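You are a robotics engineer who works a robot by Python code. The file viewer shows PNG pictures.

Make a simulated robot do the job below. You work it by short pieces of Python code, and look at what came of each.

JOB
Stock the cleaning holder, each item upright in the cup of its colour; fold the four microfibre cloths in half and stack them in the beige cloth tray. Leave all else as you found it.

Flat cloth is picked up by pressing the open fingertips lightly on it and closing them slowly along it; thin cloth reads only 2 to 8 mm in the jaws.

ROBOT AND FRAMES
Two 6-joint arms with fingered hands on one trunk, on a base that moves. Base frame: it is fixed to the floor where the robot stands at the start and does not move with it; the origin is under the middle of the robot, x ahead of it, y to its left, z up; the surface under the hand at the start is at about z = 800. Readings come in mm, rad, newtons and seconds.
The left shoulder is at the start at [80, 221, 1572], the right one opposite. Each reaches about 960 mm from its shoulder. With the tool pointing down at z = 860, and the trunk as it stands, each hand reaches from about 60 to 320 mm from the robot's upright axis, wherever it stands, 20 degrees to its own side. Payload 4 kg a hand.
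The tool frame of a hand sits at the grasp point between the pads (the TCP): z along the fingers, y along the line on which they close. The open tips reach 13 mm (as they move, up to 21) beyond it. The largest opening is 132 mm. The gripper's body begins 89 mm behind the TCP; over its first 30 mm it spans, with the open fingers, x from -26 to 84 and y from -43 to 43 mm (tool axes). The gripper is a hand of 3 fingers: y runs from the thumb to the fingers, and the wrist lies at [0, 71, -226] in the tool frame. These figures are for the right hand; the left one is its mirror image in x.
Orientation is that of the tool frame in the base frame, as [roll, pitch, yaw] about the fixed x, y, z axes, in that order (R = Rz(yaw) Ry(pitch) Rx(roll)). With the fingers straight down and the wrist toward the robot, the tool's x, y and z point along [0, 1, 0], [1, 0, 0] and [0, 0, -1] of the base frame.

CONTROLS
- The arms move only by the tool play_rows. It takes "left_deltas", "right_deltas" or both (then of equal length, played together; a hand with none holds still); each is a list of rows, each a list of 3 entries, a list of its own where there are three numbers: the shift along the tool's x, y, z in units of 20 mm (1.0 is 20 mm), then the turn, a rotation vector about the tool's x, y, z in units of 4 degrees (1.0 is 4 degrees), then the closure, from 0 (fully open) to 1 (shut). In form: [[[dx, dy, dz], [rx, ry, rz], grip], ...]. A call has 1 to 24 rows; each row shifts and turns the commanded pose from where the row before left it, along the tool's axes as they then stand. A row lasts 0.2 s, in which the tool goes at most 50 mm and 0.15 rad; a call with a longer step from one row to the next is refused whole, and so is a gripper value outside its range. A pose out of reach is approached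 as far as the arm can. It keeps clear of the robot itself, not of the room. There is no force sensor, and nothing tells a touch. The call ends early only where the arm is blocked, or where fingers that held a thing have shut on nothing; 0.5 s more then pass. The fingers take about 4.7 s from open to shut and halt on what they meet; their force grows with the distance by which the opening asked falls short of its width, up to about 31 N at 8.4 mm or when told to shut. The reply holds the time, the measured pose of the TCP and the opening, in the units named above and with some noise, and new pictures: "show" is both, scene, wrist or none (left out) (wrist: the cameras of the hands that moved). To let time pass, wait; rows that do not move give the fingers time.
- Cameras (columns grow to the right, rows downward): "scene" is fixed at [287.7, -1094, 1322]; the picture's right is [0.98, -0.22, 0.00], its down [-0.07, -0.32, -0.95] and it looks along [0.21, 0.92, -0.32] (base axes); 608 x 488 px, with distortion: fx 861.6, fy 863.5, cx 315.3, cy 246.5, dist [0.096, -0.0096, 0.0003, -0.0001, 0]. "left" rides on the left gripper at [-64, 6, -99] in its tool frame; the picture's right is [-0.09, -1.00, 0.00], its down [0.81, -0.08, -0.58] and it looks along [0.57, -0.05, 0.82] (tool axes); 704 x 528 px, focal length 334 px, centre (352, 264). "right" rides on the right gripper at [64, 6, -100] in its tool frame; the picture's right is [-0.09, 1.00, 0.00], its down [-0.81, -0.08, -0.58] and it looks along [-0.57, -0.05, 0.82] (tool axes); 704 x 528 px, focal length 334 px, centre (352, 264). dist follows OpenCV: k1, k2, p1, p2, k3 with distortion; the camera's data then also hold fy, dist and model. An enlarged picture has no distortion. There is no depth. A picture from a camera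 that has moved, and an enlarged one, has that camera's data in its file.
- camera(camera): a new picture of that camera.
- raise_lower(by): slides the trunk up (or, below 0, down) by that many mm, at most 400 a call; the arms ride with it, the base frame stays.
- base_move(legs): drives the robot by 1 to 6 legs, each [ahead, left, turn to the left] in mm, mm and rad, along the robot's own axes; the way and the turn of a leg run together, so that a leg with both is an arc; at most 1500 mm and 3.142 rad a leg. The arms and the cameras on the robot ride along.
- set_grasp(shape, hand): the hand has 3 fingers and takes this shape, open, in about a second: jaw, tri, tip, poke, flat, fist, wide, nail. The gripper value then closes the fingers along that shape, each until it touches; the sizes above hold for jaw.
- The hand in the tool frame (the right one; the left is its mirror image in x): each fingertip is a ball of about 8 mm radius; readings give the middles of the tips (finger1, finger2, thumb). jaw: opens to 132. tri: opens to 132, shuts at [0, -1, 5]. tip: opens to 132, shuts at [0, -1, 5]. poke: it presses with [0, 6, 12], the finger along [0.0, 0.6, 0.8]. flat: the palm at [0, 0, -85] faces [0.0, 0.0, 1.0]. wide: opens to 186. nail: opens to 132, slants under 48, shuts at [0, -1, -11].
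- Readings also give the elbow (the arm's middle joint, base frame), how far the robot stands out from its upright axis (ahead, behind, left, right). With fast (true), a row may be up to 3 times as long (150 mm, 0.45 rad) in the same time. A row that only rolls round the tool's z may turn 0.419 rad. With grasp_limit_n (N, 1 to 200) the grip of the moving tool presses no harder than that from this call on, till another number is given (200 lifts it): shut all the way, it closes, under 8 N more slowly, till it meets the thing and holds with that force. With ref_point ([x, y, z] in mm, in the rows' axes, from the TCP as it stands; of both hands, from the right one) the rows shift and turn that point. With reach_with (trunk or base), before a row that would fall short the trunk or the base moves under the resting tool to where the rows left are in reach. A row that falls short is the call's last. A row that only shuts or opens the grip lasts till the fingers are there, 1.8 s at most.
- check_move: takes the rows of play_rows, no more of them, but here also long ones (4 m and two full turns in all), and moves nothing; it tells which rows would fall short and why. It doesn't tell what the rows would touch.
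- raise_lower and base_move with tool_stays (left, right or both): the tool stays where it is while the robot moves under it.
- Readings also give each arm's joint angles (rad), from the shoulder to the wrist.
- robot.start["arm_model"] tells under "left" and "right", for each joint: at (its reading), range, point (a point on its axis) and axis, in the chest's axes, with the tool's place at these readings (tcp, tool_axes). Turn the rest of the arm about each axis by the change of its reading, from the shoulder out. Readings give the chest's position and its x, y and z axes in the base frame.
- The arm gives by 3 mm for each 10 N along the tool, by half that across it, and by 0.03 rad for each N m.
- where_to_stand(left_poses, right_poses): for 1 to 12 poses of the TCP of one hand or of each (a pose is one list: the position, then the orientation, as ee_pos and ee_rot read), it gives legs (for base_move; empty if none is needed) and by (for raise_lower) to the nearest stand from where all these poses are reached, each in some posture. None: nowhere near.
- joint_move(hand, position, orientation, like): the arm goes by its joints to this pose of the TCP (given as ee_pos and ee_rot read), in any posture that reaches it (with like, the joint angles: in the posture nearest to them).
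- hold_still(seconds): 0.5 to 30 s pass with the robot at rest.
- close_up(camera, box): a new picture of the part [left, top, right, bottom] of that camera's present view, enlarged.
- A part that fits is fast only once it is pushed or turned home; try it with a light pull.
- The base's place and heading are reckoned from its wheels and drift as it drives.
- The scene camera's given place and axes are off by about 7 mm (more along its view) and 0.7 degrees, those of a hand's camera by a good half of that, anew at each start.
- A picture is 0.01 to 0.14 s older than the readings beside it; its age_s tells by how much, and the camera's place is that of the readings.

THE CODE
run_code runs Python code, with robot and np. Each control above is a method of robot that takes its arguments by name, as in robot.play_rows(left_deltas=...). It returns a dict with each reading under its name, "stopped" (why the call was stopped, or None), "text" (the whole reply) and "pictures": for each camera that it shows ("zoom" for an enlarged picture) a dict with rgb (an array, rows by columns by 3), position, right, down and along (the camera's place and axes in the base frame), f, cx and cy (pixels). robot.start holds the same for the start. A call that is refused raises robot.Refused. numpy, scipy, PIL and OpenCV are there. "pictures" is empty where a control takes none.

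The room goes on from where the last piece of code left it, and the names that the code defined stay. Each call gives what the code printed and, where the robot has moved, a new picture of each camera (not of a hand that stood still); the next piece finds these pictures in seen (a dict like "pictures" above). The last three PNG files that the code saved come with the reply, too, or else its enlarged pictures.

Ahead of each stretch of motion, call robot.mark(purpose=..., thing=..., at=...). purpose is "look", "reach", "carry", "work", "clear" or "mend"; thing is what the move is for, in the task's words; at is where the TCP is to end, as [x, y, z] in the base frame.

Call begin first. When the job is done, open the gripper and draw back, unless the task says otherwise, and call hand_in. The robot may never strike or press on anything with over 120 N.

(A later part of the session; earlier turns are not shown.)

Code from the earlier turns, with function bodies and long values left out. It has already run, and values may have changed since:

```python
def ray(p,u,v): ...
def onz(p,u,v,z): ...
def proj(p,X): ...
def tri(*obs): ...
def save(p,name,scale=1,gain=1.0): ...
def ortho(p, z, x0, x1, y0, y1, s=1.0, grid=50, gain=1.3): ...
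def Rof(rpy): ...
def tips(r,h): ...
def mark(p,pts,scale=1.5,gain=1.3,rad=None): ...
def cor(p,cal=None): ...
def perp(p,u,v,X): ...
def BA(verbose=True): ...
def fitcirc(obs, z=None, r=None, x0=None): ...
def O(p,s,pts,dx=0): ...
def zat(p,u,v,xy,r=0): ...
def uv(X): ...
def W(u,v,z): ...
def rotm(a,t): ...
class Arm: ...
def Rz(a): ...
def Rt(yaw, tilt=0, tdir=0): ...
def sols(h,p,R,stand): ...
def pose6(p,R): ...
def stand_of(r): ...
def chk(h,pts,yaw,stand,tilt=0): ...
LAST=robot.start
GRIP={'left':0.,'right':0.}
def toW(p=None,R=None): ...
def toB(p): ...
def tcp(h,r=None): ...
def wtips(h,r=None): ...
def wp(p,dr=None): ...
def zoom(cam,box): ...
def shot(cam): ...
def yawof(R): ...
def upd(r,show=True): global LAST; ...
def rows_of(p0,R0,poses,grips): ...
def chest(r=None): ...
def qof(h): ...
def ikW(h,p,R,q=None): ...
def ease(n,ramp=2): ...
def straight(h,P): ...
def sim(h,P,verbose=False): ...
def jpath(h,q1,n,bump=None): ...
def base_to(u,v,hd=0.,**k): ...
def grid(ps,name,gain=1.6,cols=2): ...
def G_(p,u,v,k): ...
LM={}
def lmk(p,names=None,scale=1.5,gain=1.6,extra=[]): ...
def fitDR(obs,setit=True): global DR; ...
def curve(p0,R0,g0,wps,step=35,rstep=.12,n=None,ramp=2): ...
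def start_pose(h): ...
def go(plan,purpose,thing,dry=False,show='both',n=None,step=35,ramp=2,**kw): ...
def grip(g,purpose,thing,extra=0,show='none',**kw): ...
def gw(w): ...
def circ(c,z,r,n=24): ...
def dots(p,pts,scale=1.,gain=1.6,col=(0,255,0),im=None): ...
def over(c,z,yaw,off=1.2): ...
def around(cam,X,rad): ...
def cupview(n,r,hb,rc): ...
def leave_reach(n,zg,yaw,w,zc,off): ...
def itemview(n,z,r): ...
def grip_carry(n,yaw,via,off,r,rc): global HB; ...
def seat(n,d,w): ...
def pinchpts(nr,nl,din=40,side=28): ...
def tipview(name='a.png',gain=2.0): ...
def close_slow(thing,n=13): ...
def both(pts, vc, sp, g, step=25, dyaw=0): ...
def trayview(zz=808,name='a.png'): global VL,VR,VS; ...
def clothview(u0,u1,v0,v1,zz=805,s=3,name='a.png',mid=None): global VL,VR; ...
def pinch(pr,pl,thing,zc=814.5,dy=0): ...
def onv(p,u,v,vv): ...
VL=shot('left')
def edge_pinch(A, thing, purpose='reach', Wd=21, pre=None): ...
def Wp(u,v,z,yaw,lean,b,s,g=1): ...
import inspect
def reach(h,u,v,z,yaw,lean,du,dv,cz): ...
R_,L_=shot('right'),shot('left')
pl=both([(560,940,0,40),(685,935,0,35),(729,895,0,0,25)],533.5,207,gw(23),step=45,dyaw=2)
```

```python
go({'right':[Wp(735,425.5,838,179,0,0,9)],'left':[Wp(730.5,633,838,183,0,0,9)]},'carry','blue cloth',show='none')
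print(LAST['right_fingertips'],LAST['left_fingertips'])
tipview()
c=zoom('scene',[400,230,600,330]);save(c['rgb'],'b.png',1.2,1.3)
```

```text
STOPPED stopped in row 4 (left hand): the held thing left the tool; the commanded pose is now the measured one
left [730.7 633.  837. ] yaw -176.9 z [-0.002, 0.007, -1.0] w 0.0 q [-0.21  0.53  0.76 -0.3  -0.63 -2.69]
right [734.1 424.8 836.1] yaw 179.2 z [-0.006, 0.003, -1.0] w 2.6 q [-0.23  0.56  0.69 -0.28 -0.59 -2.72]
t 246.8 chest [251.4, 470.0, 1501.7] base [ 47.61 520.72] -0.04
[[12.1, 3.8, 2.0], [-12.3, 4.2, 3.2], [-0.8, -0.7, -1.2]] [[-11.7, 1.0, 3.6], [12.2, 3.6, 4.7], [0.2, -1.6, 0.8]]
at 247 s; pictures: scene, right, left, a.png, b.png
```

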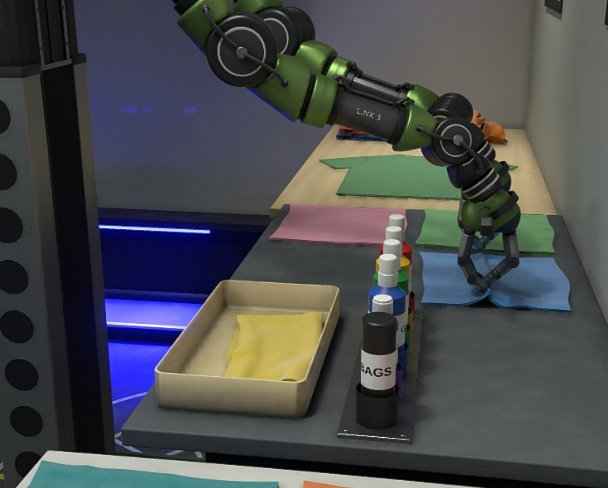

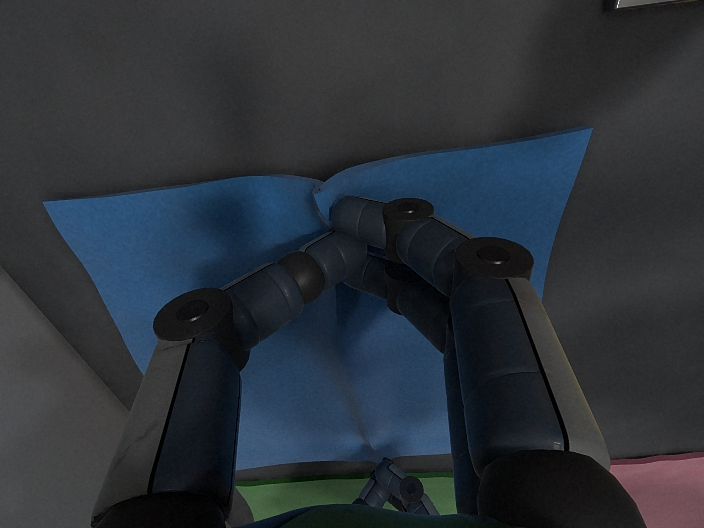

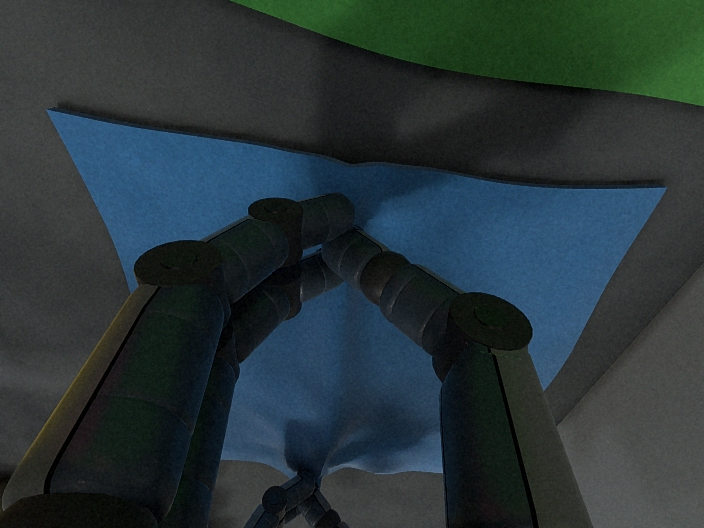

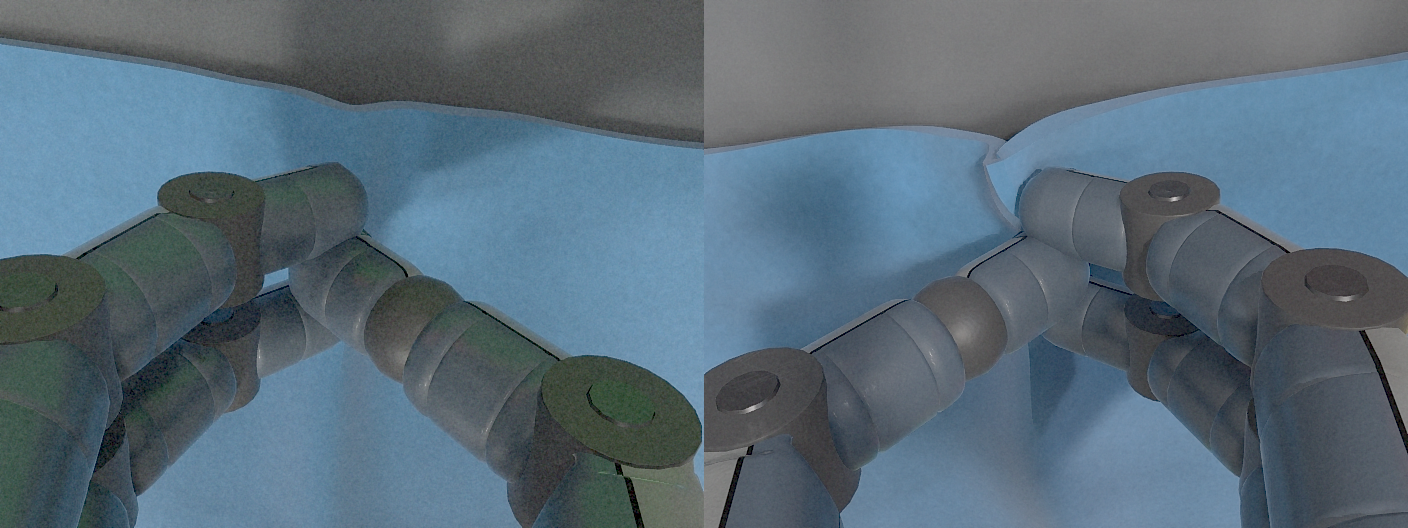

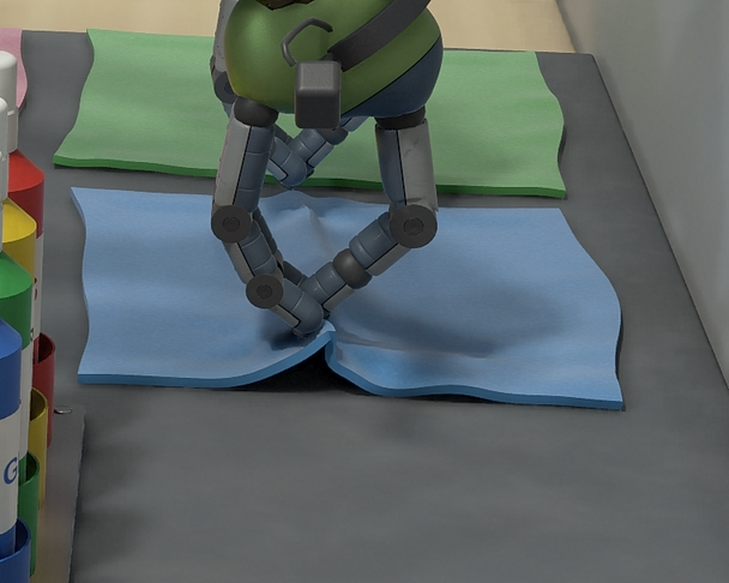

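```python
R_,L_=shot('right'),shot('left')
A,B=wp(R_),wp(L_)
print('right near',onz(A,592,129,805),'far',onz(A,43,203,805),'ridge',onz(A,319,185,828))
print('left near',onz(B,48,110,805),'far',onz(B,666,188,805),'ridge',onz(B,354,164,812))
clothview(600,890,385,685,zz=805,s=3)
```

```text
right near [633.29 399.83 805.  ] far [865.38 405.87 805.  ] ridge [740.43 401.96 828.  ]
left near [617.51 656.44 805.  ] far [863.43 662.74 805.  ] ridge [731.87 655.57 812.  ]
at 247 s; pictures: a.png
```

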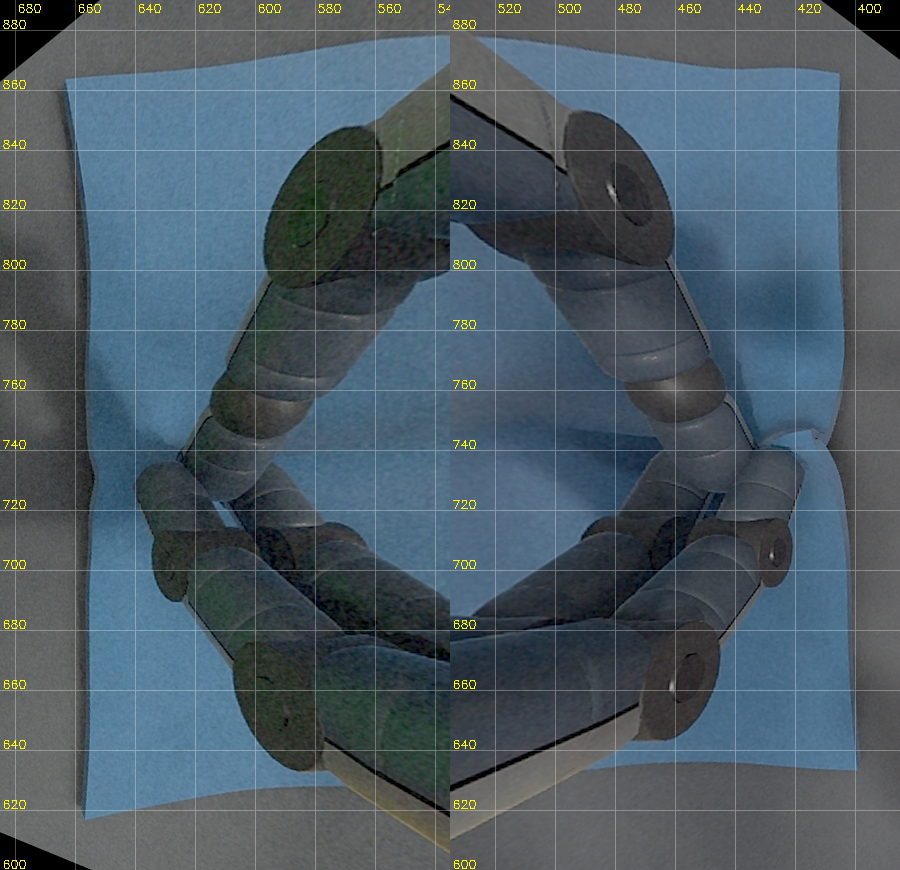

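```python
def pinch2(A,thing,purpose='reach',pre=None,zc=814.5,zo=14):
    # A: hand -> (xy, yaw, opening)
    go({h:(pre[h] if pre else [])+[(np.r_[a[0],zc+zo],Rt(a[1]),gw(a[2]),4,22),(np.r_[a[0],zc],Rt(a[1]),gw(a[2]),0,7)] for h,a in A.items()},purpose,thing,show='none')
    n=int(max(a[2] for a in A.values())//3.2)
    rows={}
    for h,a in A.items():
        k=int(a[2]//3.2);gs=[GRIP[h]]*(n-k)+list(np.linspace(GRIP[h],1,k+1)[1:])+[1.]
        rows[h+'_deltas']=[[[0,0,0],[0,0,0],float(g)] for g in gs]
    r=robot.play_rows(**rows,grasp_limit_n=200,show='none');GRIP.update({h:1. for h in A});upd(r)
    print(r['right_fingertips'],r['left_fingertips'])
pinch2({'right':((738,426),179,23),'left':((730,631),183,30)},'blue cloth','mend',zo=17)
tipview()
c=zoom('scene',[400,230,600,330]);save(c['rgb'],'b.png',1.2,1.3)
```

```text
left [730.1 630.6 817. ] yaw -176.9 z [0.002, 0.0, -1.0] w 29.8 q [-0.21  0.59  0.59 -0.35 -0.52 -2.62]
right [739.2 426.4 817. ] yaw 179.1 z [0.004, 0.003, -1.0] w 23.4 q [-0.23  0.69  0.4  -0.38 -0.43 -2.6 ]
t 250.6 chest [249.0, 470.9, 1501.8] base [ 47.48 520.78] -0.04
left [729.7 630.5 815.4] yaw -176.8 z [-0.0, -0.002, -1.0] w 9.9 q [-0.21  0.59  0.59 -0.35 -0.52 -2.62]
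right [738.  426.7 814.9] yaw 179.1 z [0.002, 0.003, -1.0] w 9.3 q [-0.23  0.68  0.41 -0.38 -0.43 -2.6 ]
t 253.7 chest [249.8, 470.4, 1501.7] base [ 47.48 520.78] -0.04
[[12.1, 8.0, 2.3], [-11.7, 8.0, 2.4], [-0.2, -7.0, 1.3]] [[-12.3, 8.0, 2.9], [12.7, 6.9, 3.3], [0.0, -5.9, -0.3]]
at 254 s; pictures: scene, right, left, a.png, b.png
```

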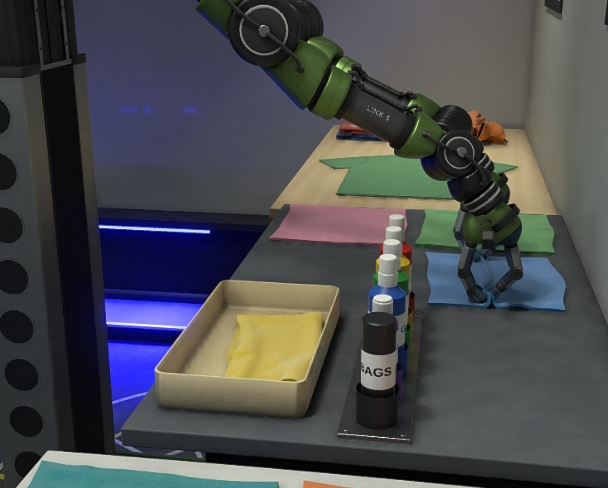

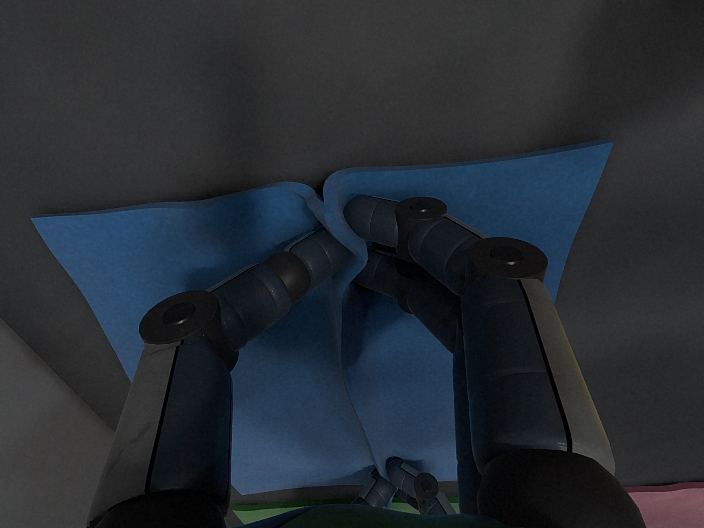

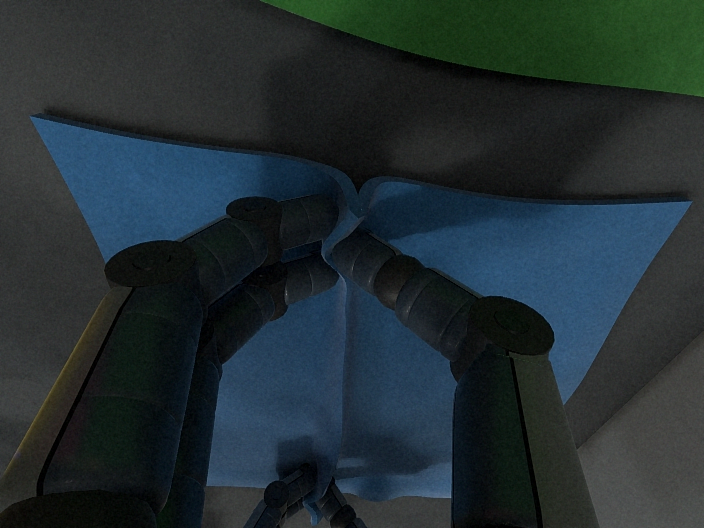

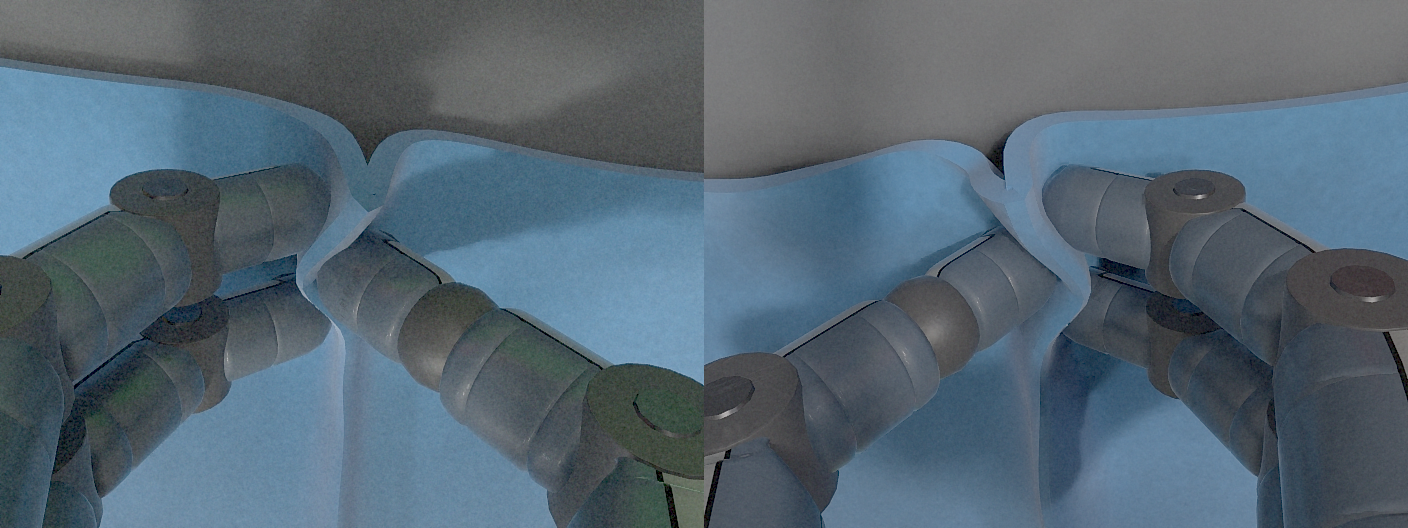

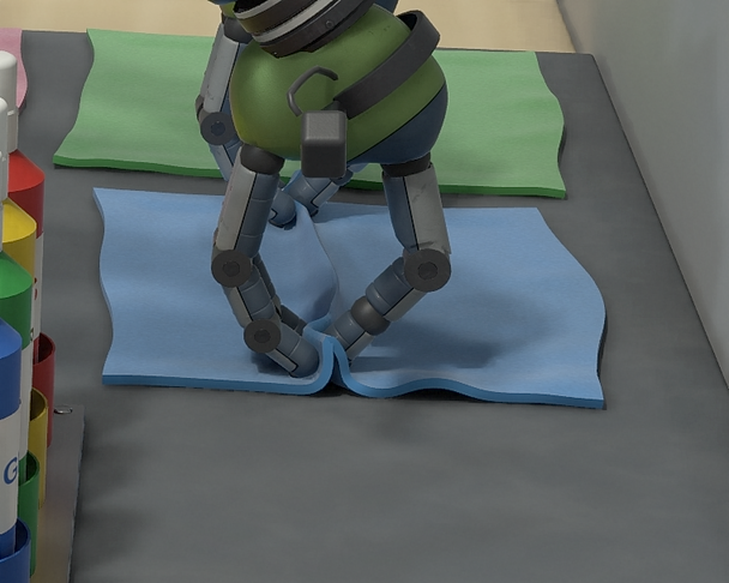

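```python
R_,L_=shot('right'),shot('left')
A,B=wp(R_),wp(L_)
print('right near',onz(A,612,145,805),'far',onz(A,32,219,805),tcp('right')[0])
print('left near',onz(B,31,117,805),'far',onz(B,691,203,805),tcp('left')[0])
pl={'right':[Wp(737,426,900,179,0,30,24),Wp(690,425.5,975,178,0,40,34),Wp(540,425,1005,178,0,60,42),Wp(392,425,1005,178,0,0,42)],
    'left':[Wp(730,631,900,183,0,30,24),Wp(686,631.5,975,183,0,40,34),Wp(540,632,1005,182,0,60,42),Wp(392,632,1005,182,0,0,42)]}
go(pl,'carry','blue cloth',show='none')
c=zoom('scene',[200,100,440,292]);save(c['rgb'],'b.png',1.2,1.3)
```

```text
right near [643.69 401.03 805.  ] far [857.13 406.37 805.  ] [738.03 426.71 814.9 ]
left near [628.46 657.47 805.  ] far [852.74 661.86 805.  ] [729.67 630.46 815.4 ]
left [ 391.9  633.3 1004.2] yaw -178.3 z [0.007, 0.002, -1.0] w 9.9 q [-0.53 -0.41  2.34 -0.36 -1.33 -2.6 ]
right [ 391.4  425.8 1005.3] yaw 178.0 z [0.002, -0.002, -1.0] w 9.0 q [-0.59 -0.37  2.33 -0.39 -1.37 -2.56]
t 257.5 chest [247.4, 471.5, 1501.7] base [ 47.61 520.72] -0.04
at 258 s; pictures: scene, right, left, b.png
```

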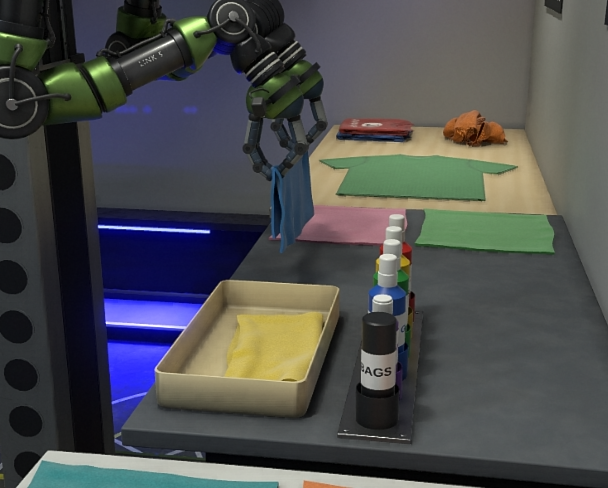

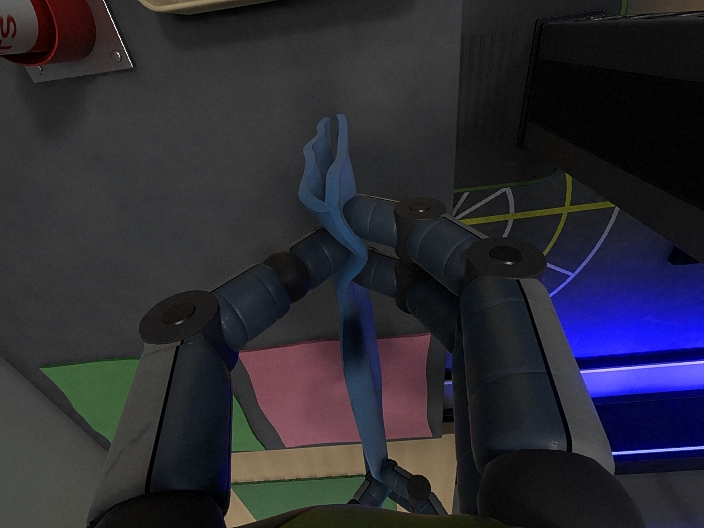

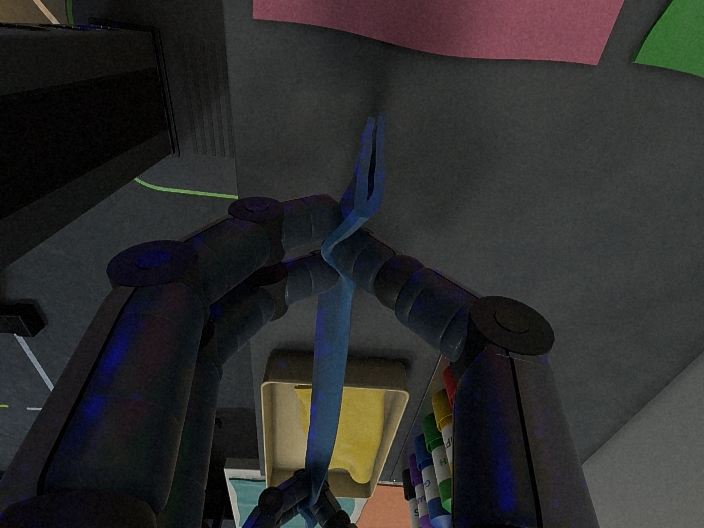

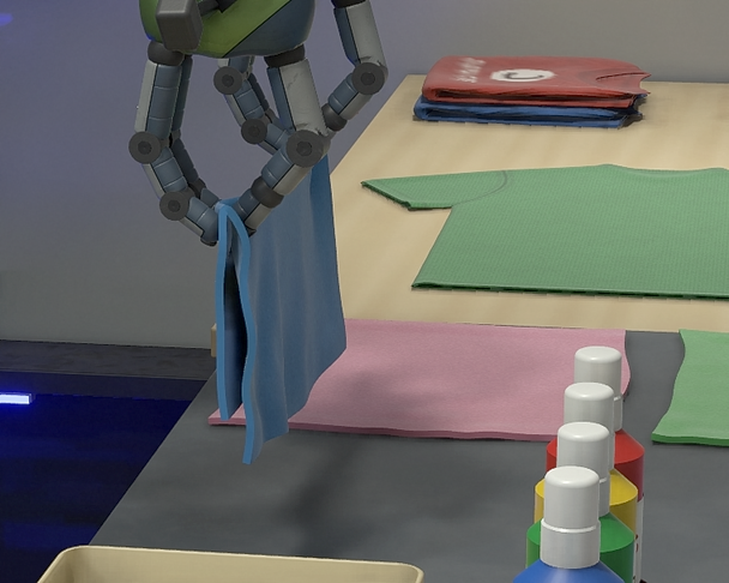

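```python
S=wp(c)
print('hem z',onv(S,247*1/1.2,463/1.2,403),onv(S,225/1.2,420/1.2,401))
robot.mark(purpose='carry',thing='blue cloth',at=toB((362,60,1005)).round(1).tolist())
r=base_to(16,153)
R_,L_=shot('right'),shot('left')
```

```text
hem z [300.86 403.   947.42] [290.09 401.   967.68]
leg [ -31.5  -367.73] 0.0006308657647694504
left [ 359.   257.  1004.4] yaw -178.3 z [0.005, 0.007, -1.0] w 9.9 q [-0.53 -0.41  2.34 -0.36 -1.33 -2.61]
right [ 358.6   49.3 1005.2] yaw 178.1 z [0.0, 0.002, -1.0] w 9.0 q [-0.59 -0.37  2.33 -0.4  -1.37 -2.56]
t 259.8 chest [77.1, 130.5, 1501.7] base [ 19.67 147.78] 0.02
at 260 s; pictures: scene, right, left
```

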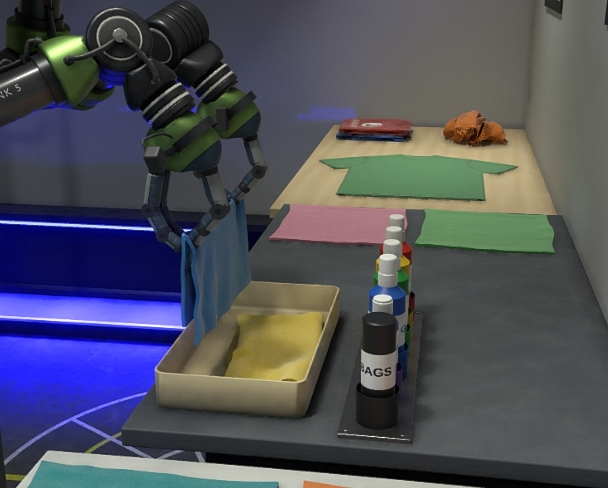

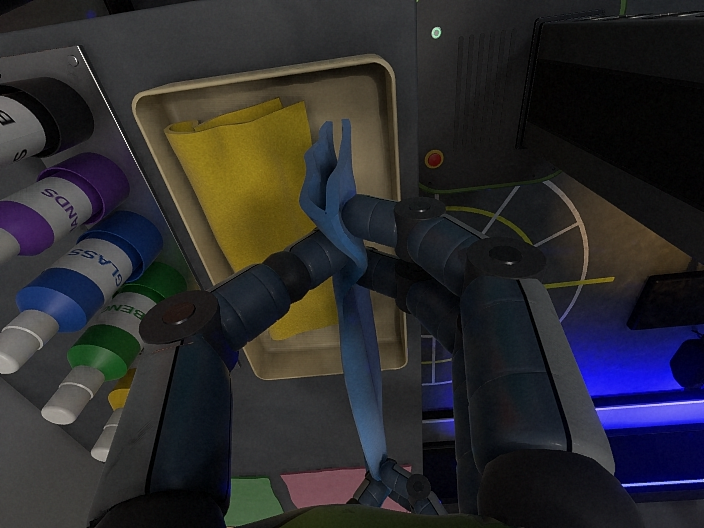

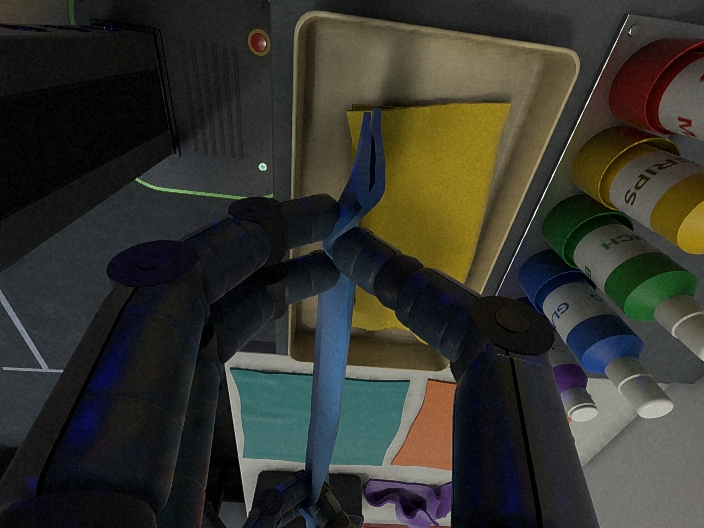

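```python
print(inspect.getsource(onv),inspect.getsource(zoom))
fitDR([(R_,73,62,LM['screwA']),(R_,79,46,LM['plA']),(L_,633,29,LM['screwC']),(L_,628,15,LM['plC']),(R_,280,475,LM['pnk_fr']),(R_,267,478,LM['grn_nr'])])
print(tcp('right')[0],tcp('left')[0])
c=zoom('scene',[140,190,360,366]);save(c['rgb'],'a.png',1.5,1.3)
A,B=wp(R_),wp(L_)
print('yellow R top',onz(A,304,101,810),'bot',onz(A,279,99,806),'spine',onz(A,165,128,820))
print('yellow L top',onz(B,346,112,810),'spine',onz(B,510,104,810))
```

```text
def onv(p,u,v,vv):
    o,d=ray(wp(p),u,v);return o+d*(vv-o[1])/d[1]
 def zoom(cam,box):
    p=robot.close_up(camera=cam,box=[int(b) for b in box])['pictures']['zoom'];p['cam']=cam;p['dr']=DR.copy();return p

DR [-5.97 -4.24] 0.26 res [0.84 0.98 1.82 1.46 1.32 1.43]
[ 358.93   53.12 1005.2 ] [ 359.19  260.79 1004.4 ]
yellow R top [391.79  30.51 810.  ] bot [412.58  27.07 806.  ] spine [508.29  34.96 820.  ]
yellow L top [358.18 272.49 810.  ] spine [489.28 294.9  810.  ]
at 261 s; pictures: a.png
```

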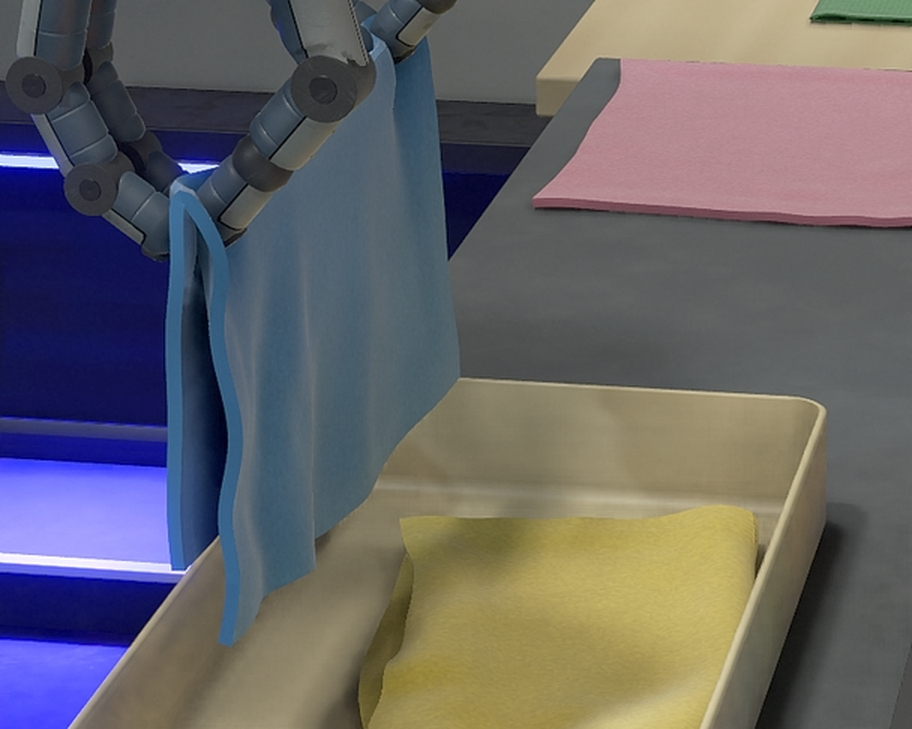

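```python
S=wp(c)
print('R far',tri((A,329,123),(S,228/1.5,643/1.5)),'near',tri((A,346,121),(S,178/1.5,568/1.5)))
print('L far',tri((B,378,110),(S,459/1.5,378/1.5)))
print('apex',onv(c,182/1.5,190/1.5,29))
```

```text
R far (array([368.08,  35.65, 877.08]), [0.4, 0.4]) near (array([355.72,  30.37, 902.81]), [0.6, 0.6])
L far (array([378.71, 287.17, 869.12]), [0.6, 0.6])
apex [ 362.79   29.   1020.43]
at 261 s; pictures: none, as the robot has not moved
```

```python
pl=both([(346,975,0,15,24),(346,950,0,8,18),(372,926,3,15,18),(410,886,6,20,20),(436,862,9,0,18)],160,208,1,dyaw=2)
go(pl,'carry','blue cloth',show='none')
trayview(818)
```

```text
left [436.9 265.8 861.7] yaw -178.0 z [-0.155, -0.003, -0.988] w 9.9 q [-0.34 -0.16  1.75 -0.22 -1.09 -2.71]
right [436.4  58.6 862.1] yaw 178.1 z [-0.153, -0.004, -0.988] w 9.0 q [-0.41 -0.13  1.73 -0.26 -1.11 -2.64]
t 263.6 chest [80.7, 135.4, 1501.7] base [ 20.01 151.13] 0.06
at 264 s; pictures: scene, right, left, a.png, b.png
```

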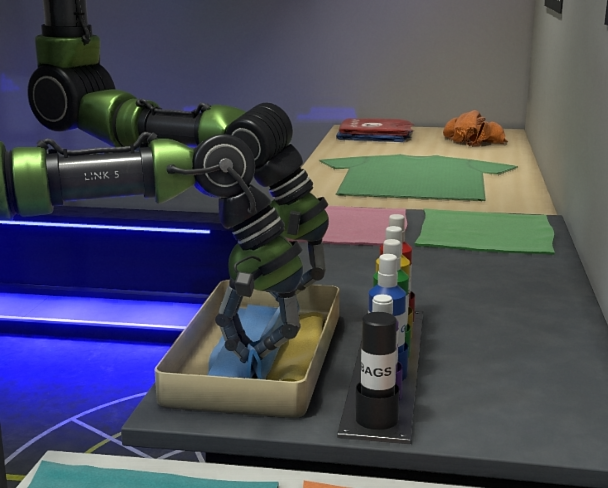

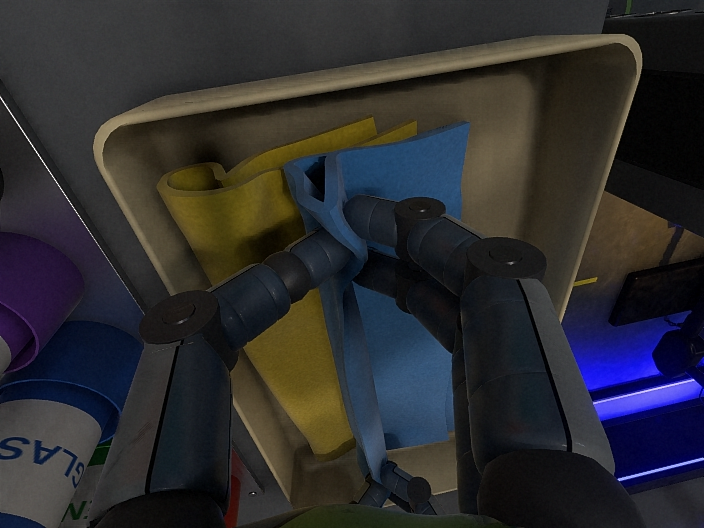

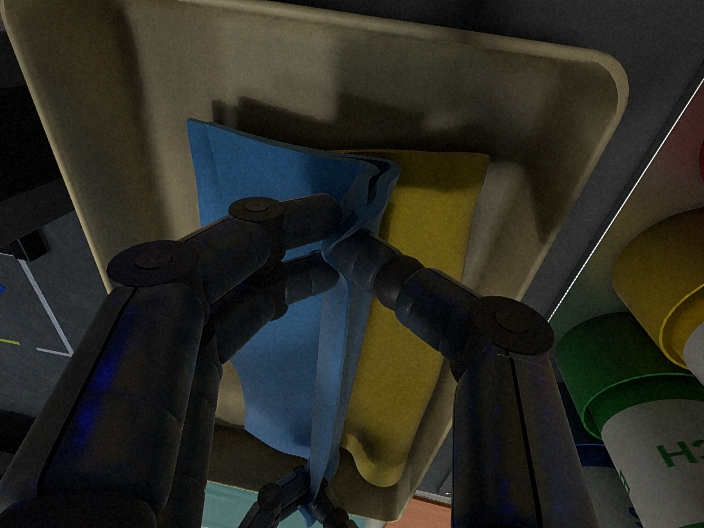

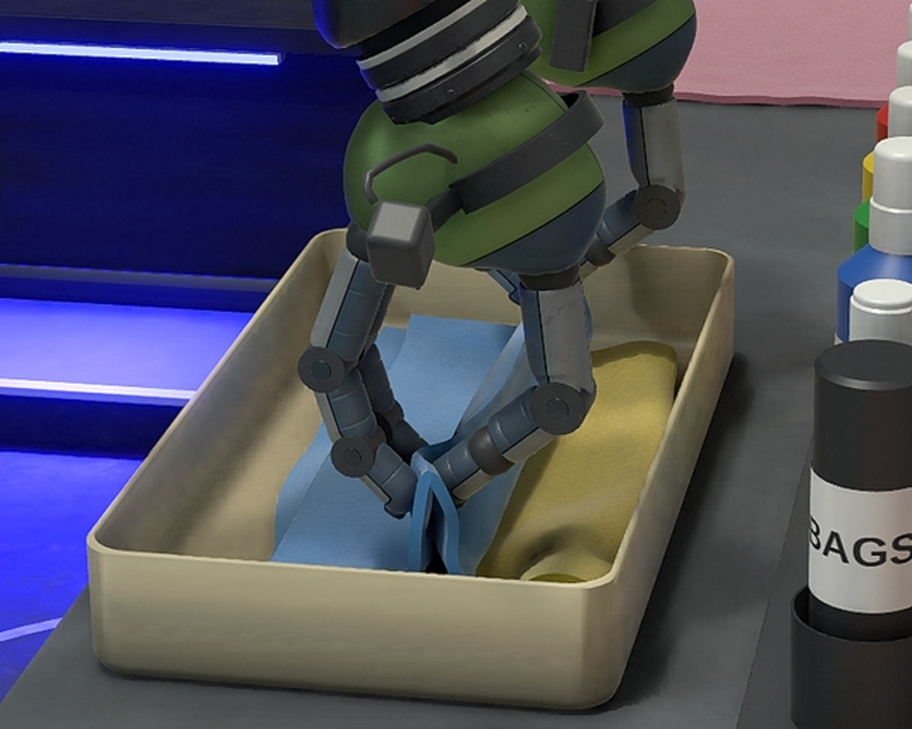

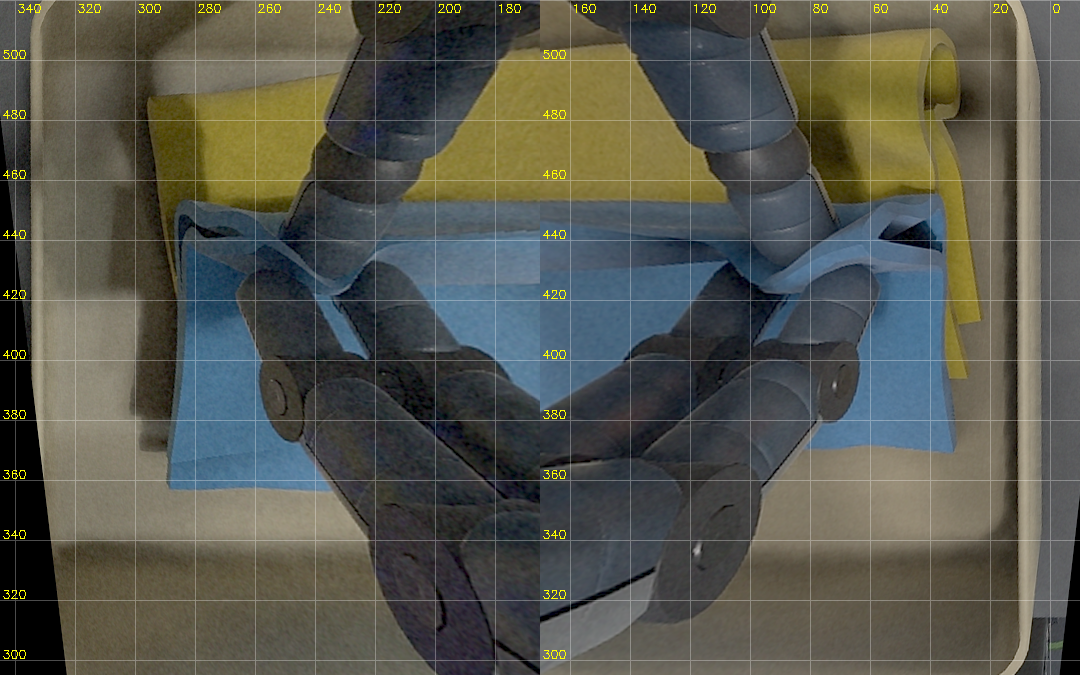

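```python
a=zoom('left',[170,70,410,250]);b=zoom('right',[260,80,500,260]);grid([a,b],'a.png',2.2)
a2=zoom('left',[180,100,300,190]);b2=zoom('right',[370,95,490,185]);grid([a2,b2],'b.png',2.2)
```

```text
at 264 s; pictures: a.png, b.png
```

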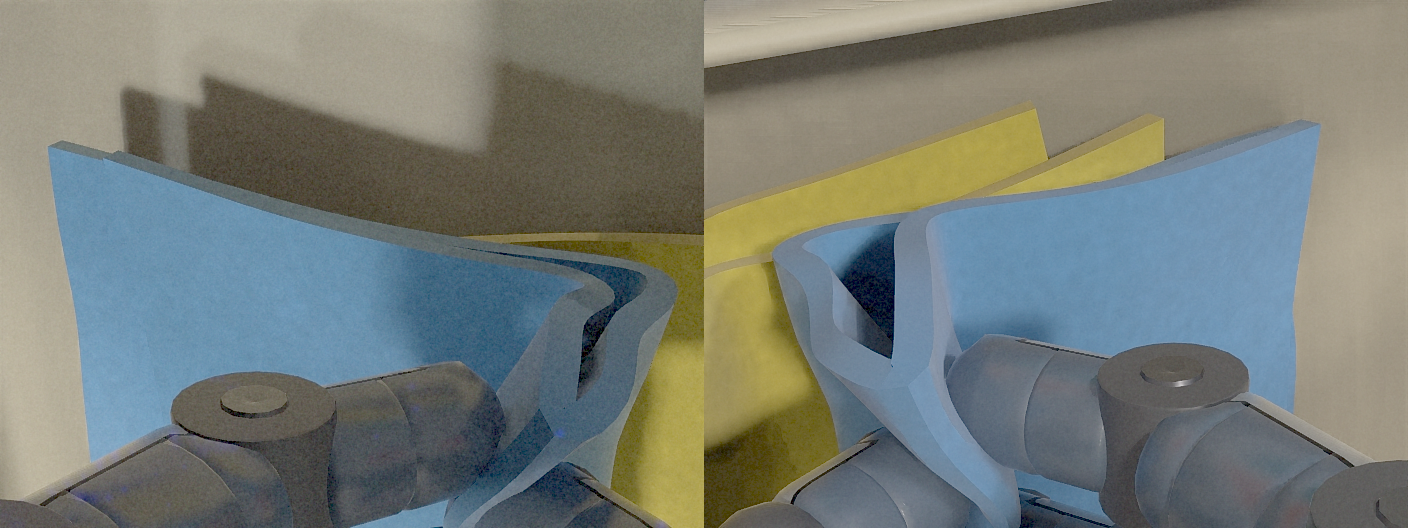

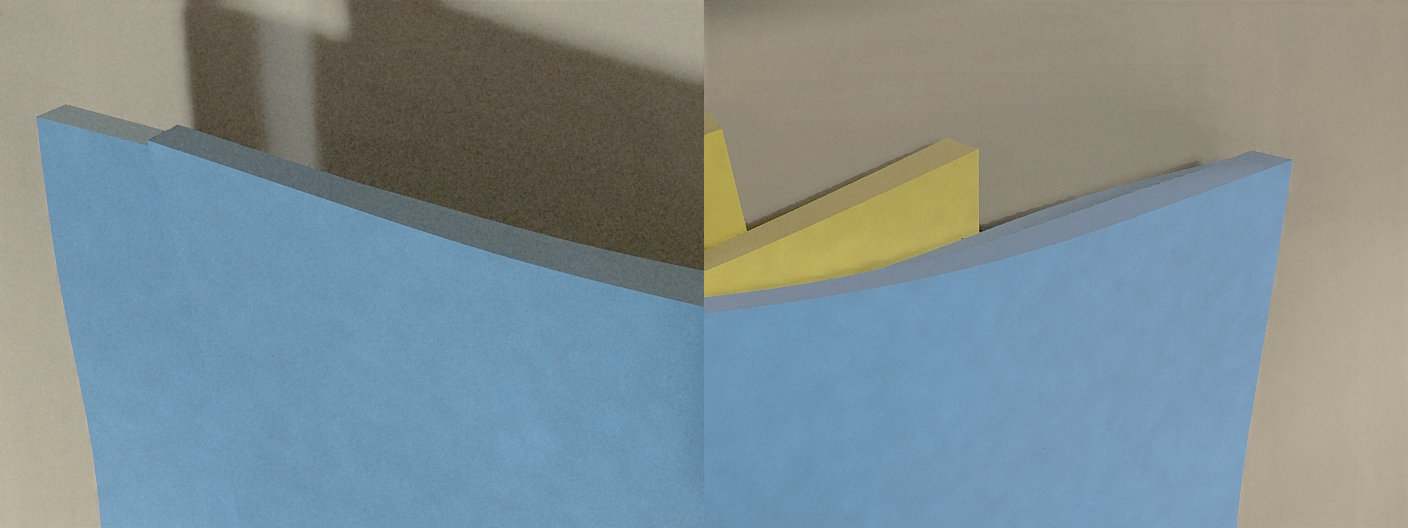

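```python
pl=both([(447,859,17,5,10),(456,852.5,24,0,10)],161.5,208,1,dyaw=2)
go(pl,'carry','blue cloth',show='none')
grip({'left':gw(21),'right':gw(21)},'clear','blue cloth')
tipview('c.png')
pl=both([(472,856,6,5,9),(474,880,0,12,16),(440,935,0,0,28)],161.5,208,gw(21),dyaw=2)
go(pl,'clear','blue cloth',show='none')
trayview(820)
```

```text
left [455.  265.8 852.6] yaw -177.8 z [-0.409, -0.001, -0.913] w 9.9 q [-0.28  0.05  1.51 -0.1  -1.3  -2.82]
right [456.1  57.6 853.2] yaw 178.1 z [-0.408, 0.003, -0.913] w 9.0 q [-0.33  0.07  1.49 -0.11 -1.3  -2.77]
t 264.8 chest [81.6, 135.1, 1501.7] base [ 20.05 151.03] 0.06
left [455.3 266.1 852.5] yaw -177.8 z [-0.409, 0.002, -0.913] w 20.8 q [-0.28  0.05  1.51 -0.1  -1.3  -2.82]
right [456.   57.4 852.6] yaw 178.0 z [-0.408, 0.002, -0.913] w 21.4 q [-0.33  0.07  1.49 -0.11 -1.3  -2.77]
t 266.0 chest [81.6, 135.1, 1501.7] base [ 20.05 151.03] 0.06
left [440.5 265.5 934.7] yaw -178.1 z [-0.004, 0.002, -1.0] w 20.5 q [-0.38 -0.23  2.01 -0.29 -1.14 -2.69]
right [440.7  57.8 934.7] yaw 178.0 z [-0.004, 0.0, -1.0] w 20.8 q [-0.45 -0.21  1.99 -0.33 -1.16 -2.63]
t 268.5 chest [80.6, 135.5, 1501.7] base [ 20.05 151.03] 0.06
at 268 s; pictures: scene, right, left, c.png, a.png, b.png
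```

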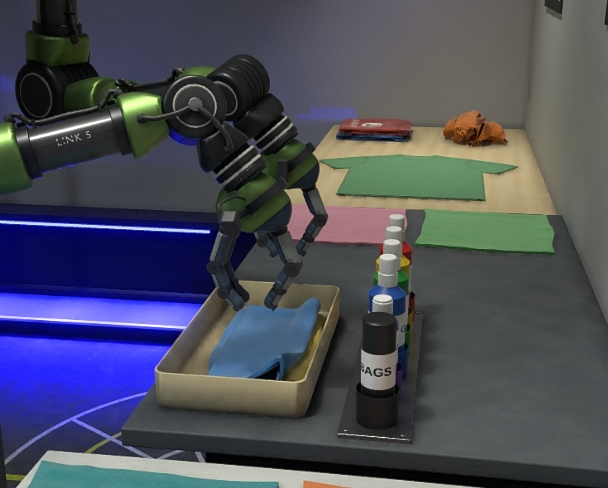

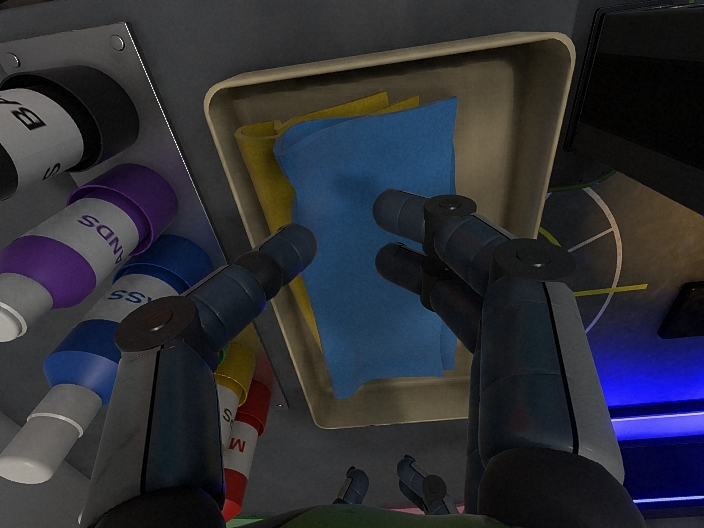

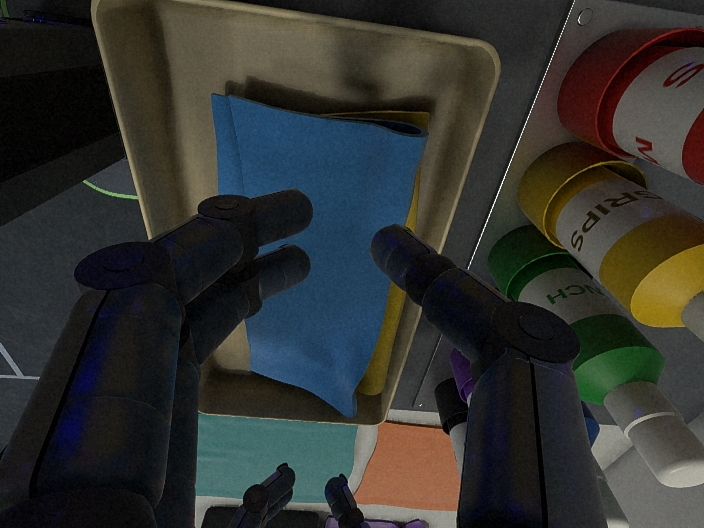

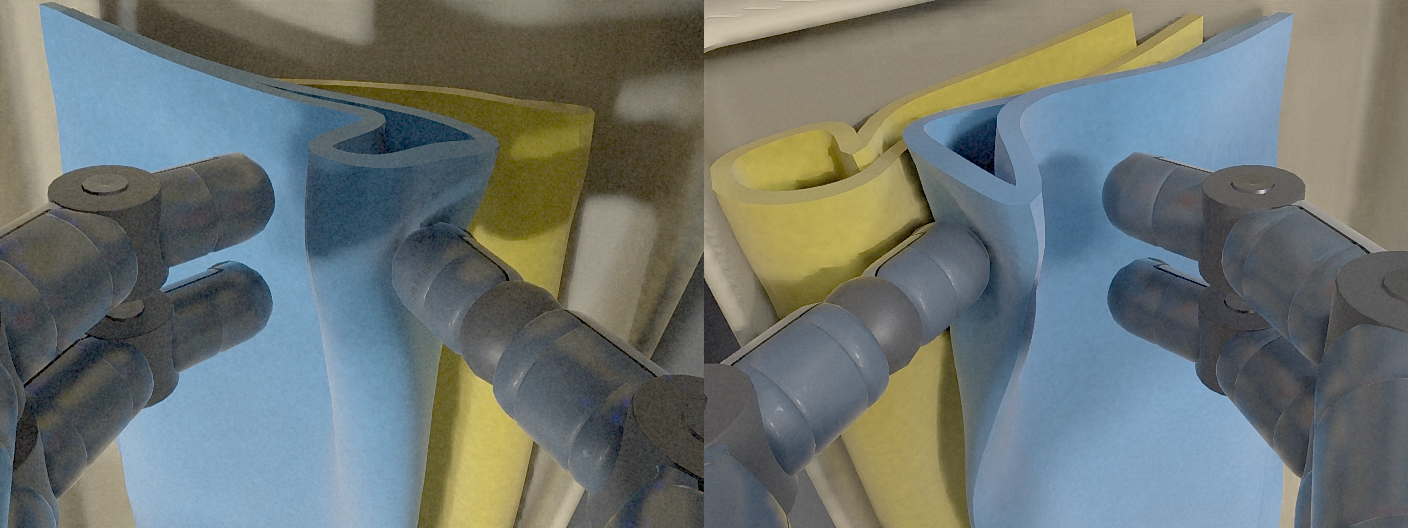

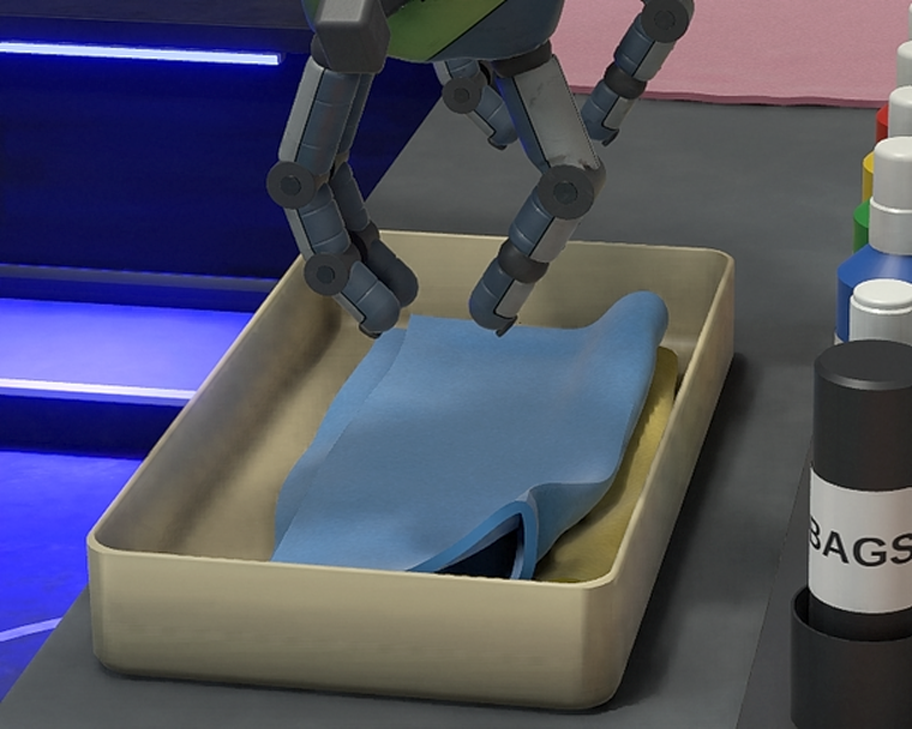

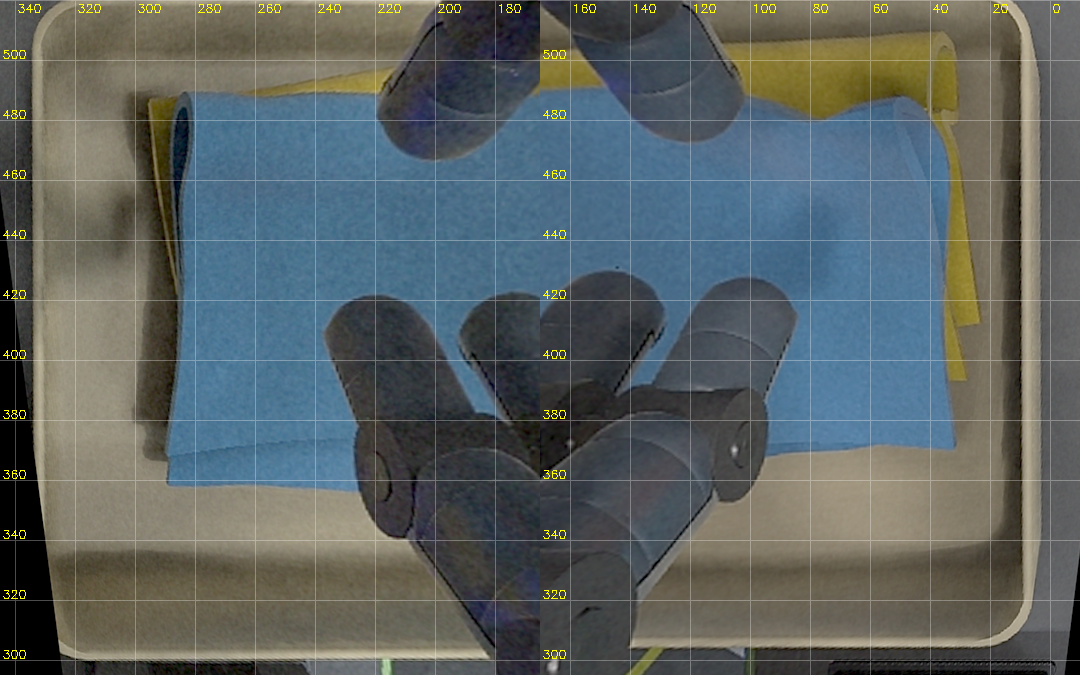

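```python
k=1.5
print('tent',onv(VS,530/k,492/k,40),'foot',onv(VS,525/k,578/k,36),'left loop',onv(VS,645/k,292/k,285),'mid spine',onv(VS,625/k,420/k,160))
a=zoom('left',[320,70,460,175]);b=zoom('right',[225,80,365,185]);grid([a,b],'a.png',2.2)
print(tri((wp(VR),276,145),(wp(VS),530/k,492/k)),tri((wp(VL),420,133),(wp(VS),660/k,300/k)))
```

```text
tent [475.25  40.   869.18] foot [473.8   36.   837.78] left loop [476.38 285.   848.52] mid spine [488.66 160.   844.75]
(array([474.33,  33.93, 871.08]), [2.2, 2.2]) (array([480.67, 288.38, 843.45]), [1.7, 1.7])
at 268 s; pictures: a.png
```

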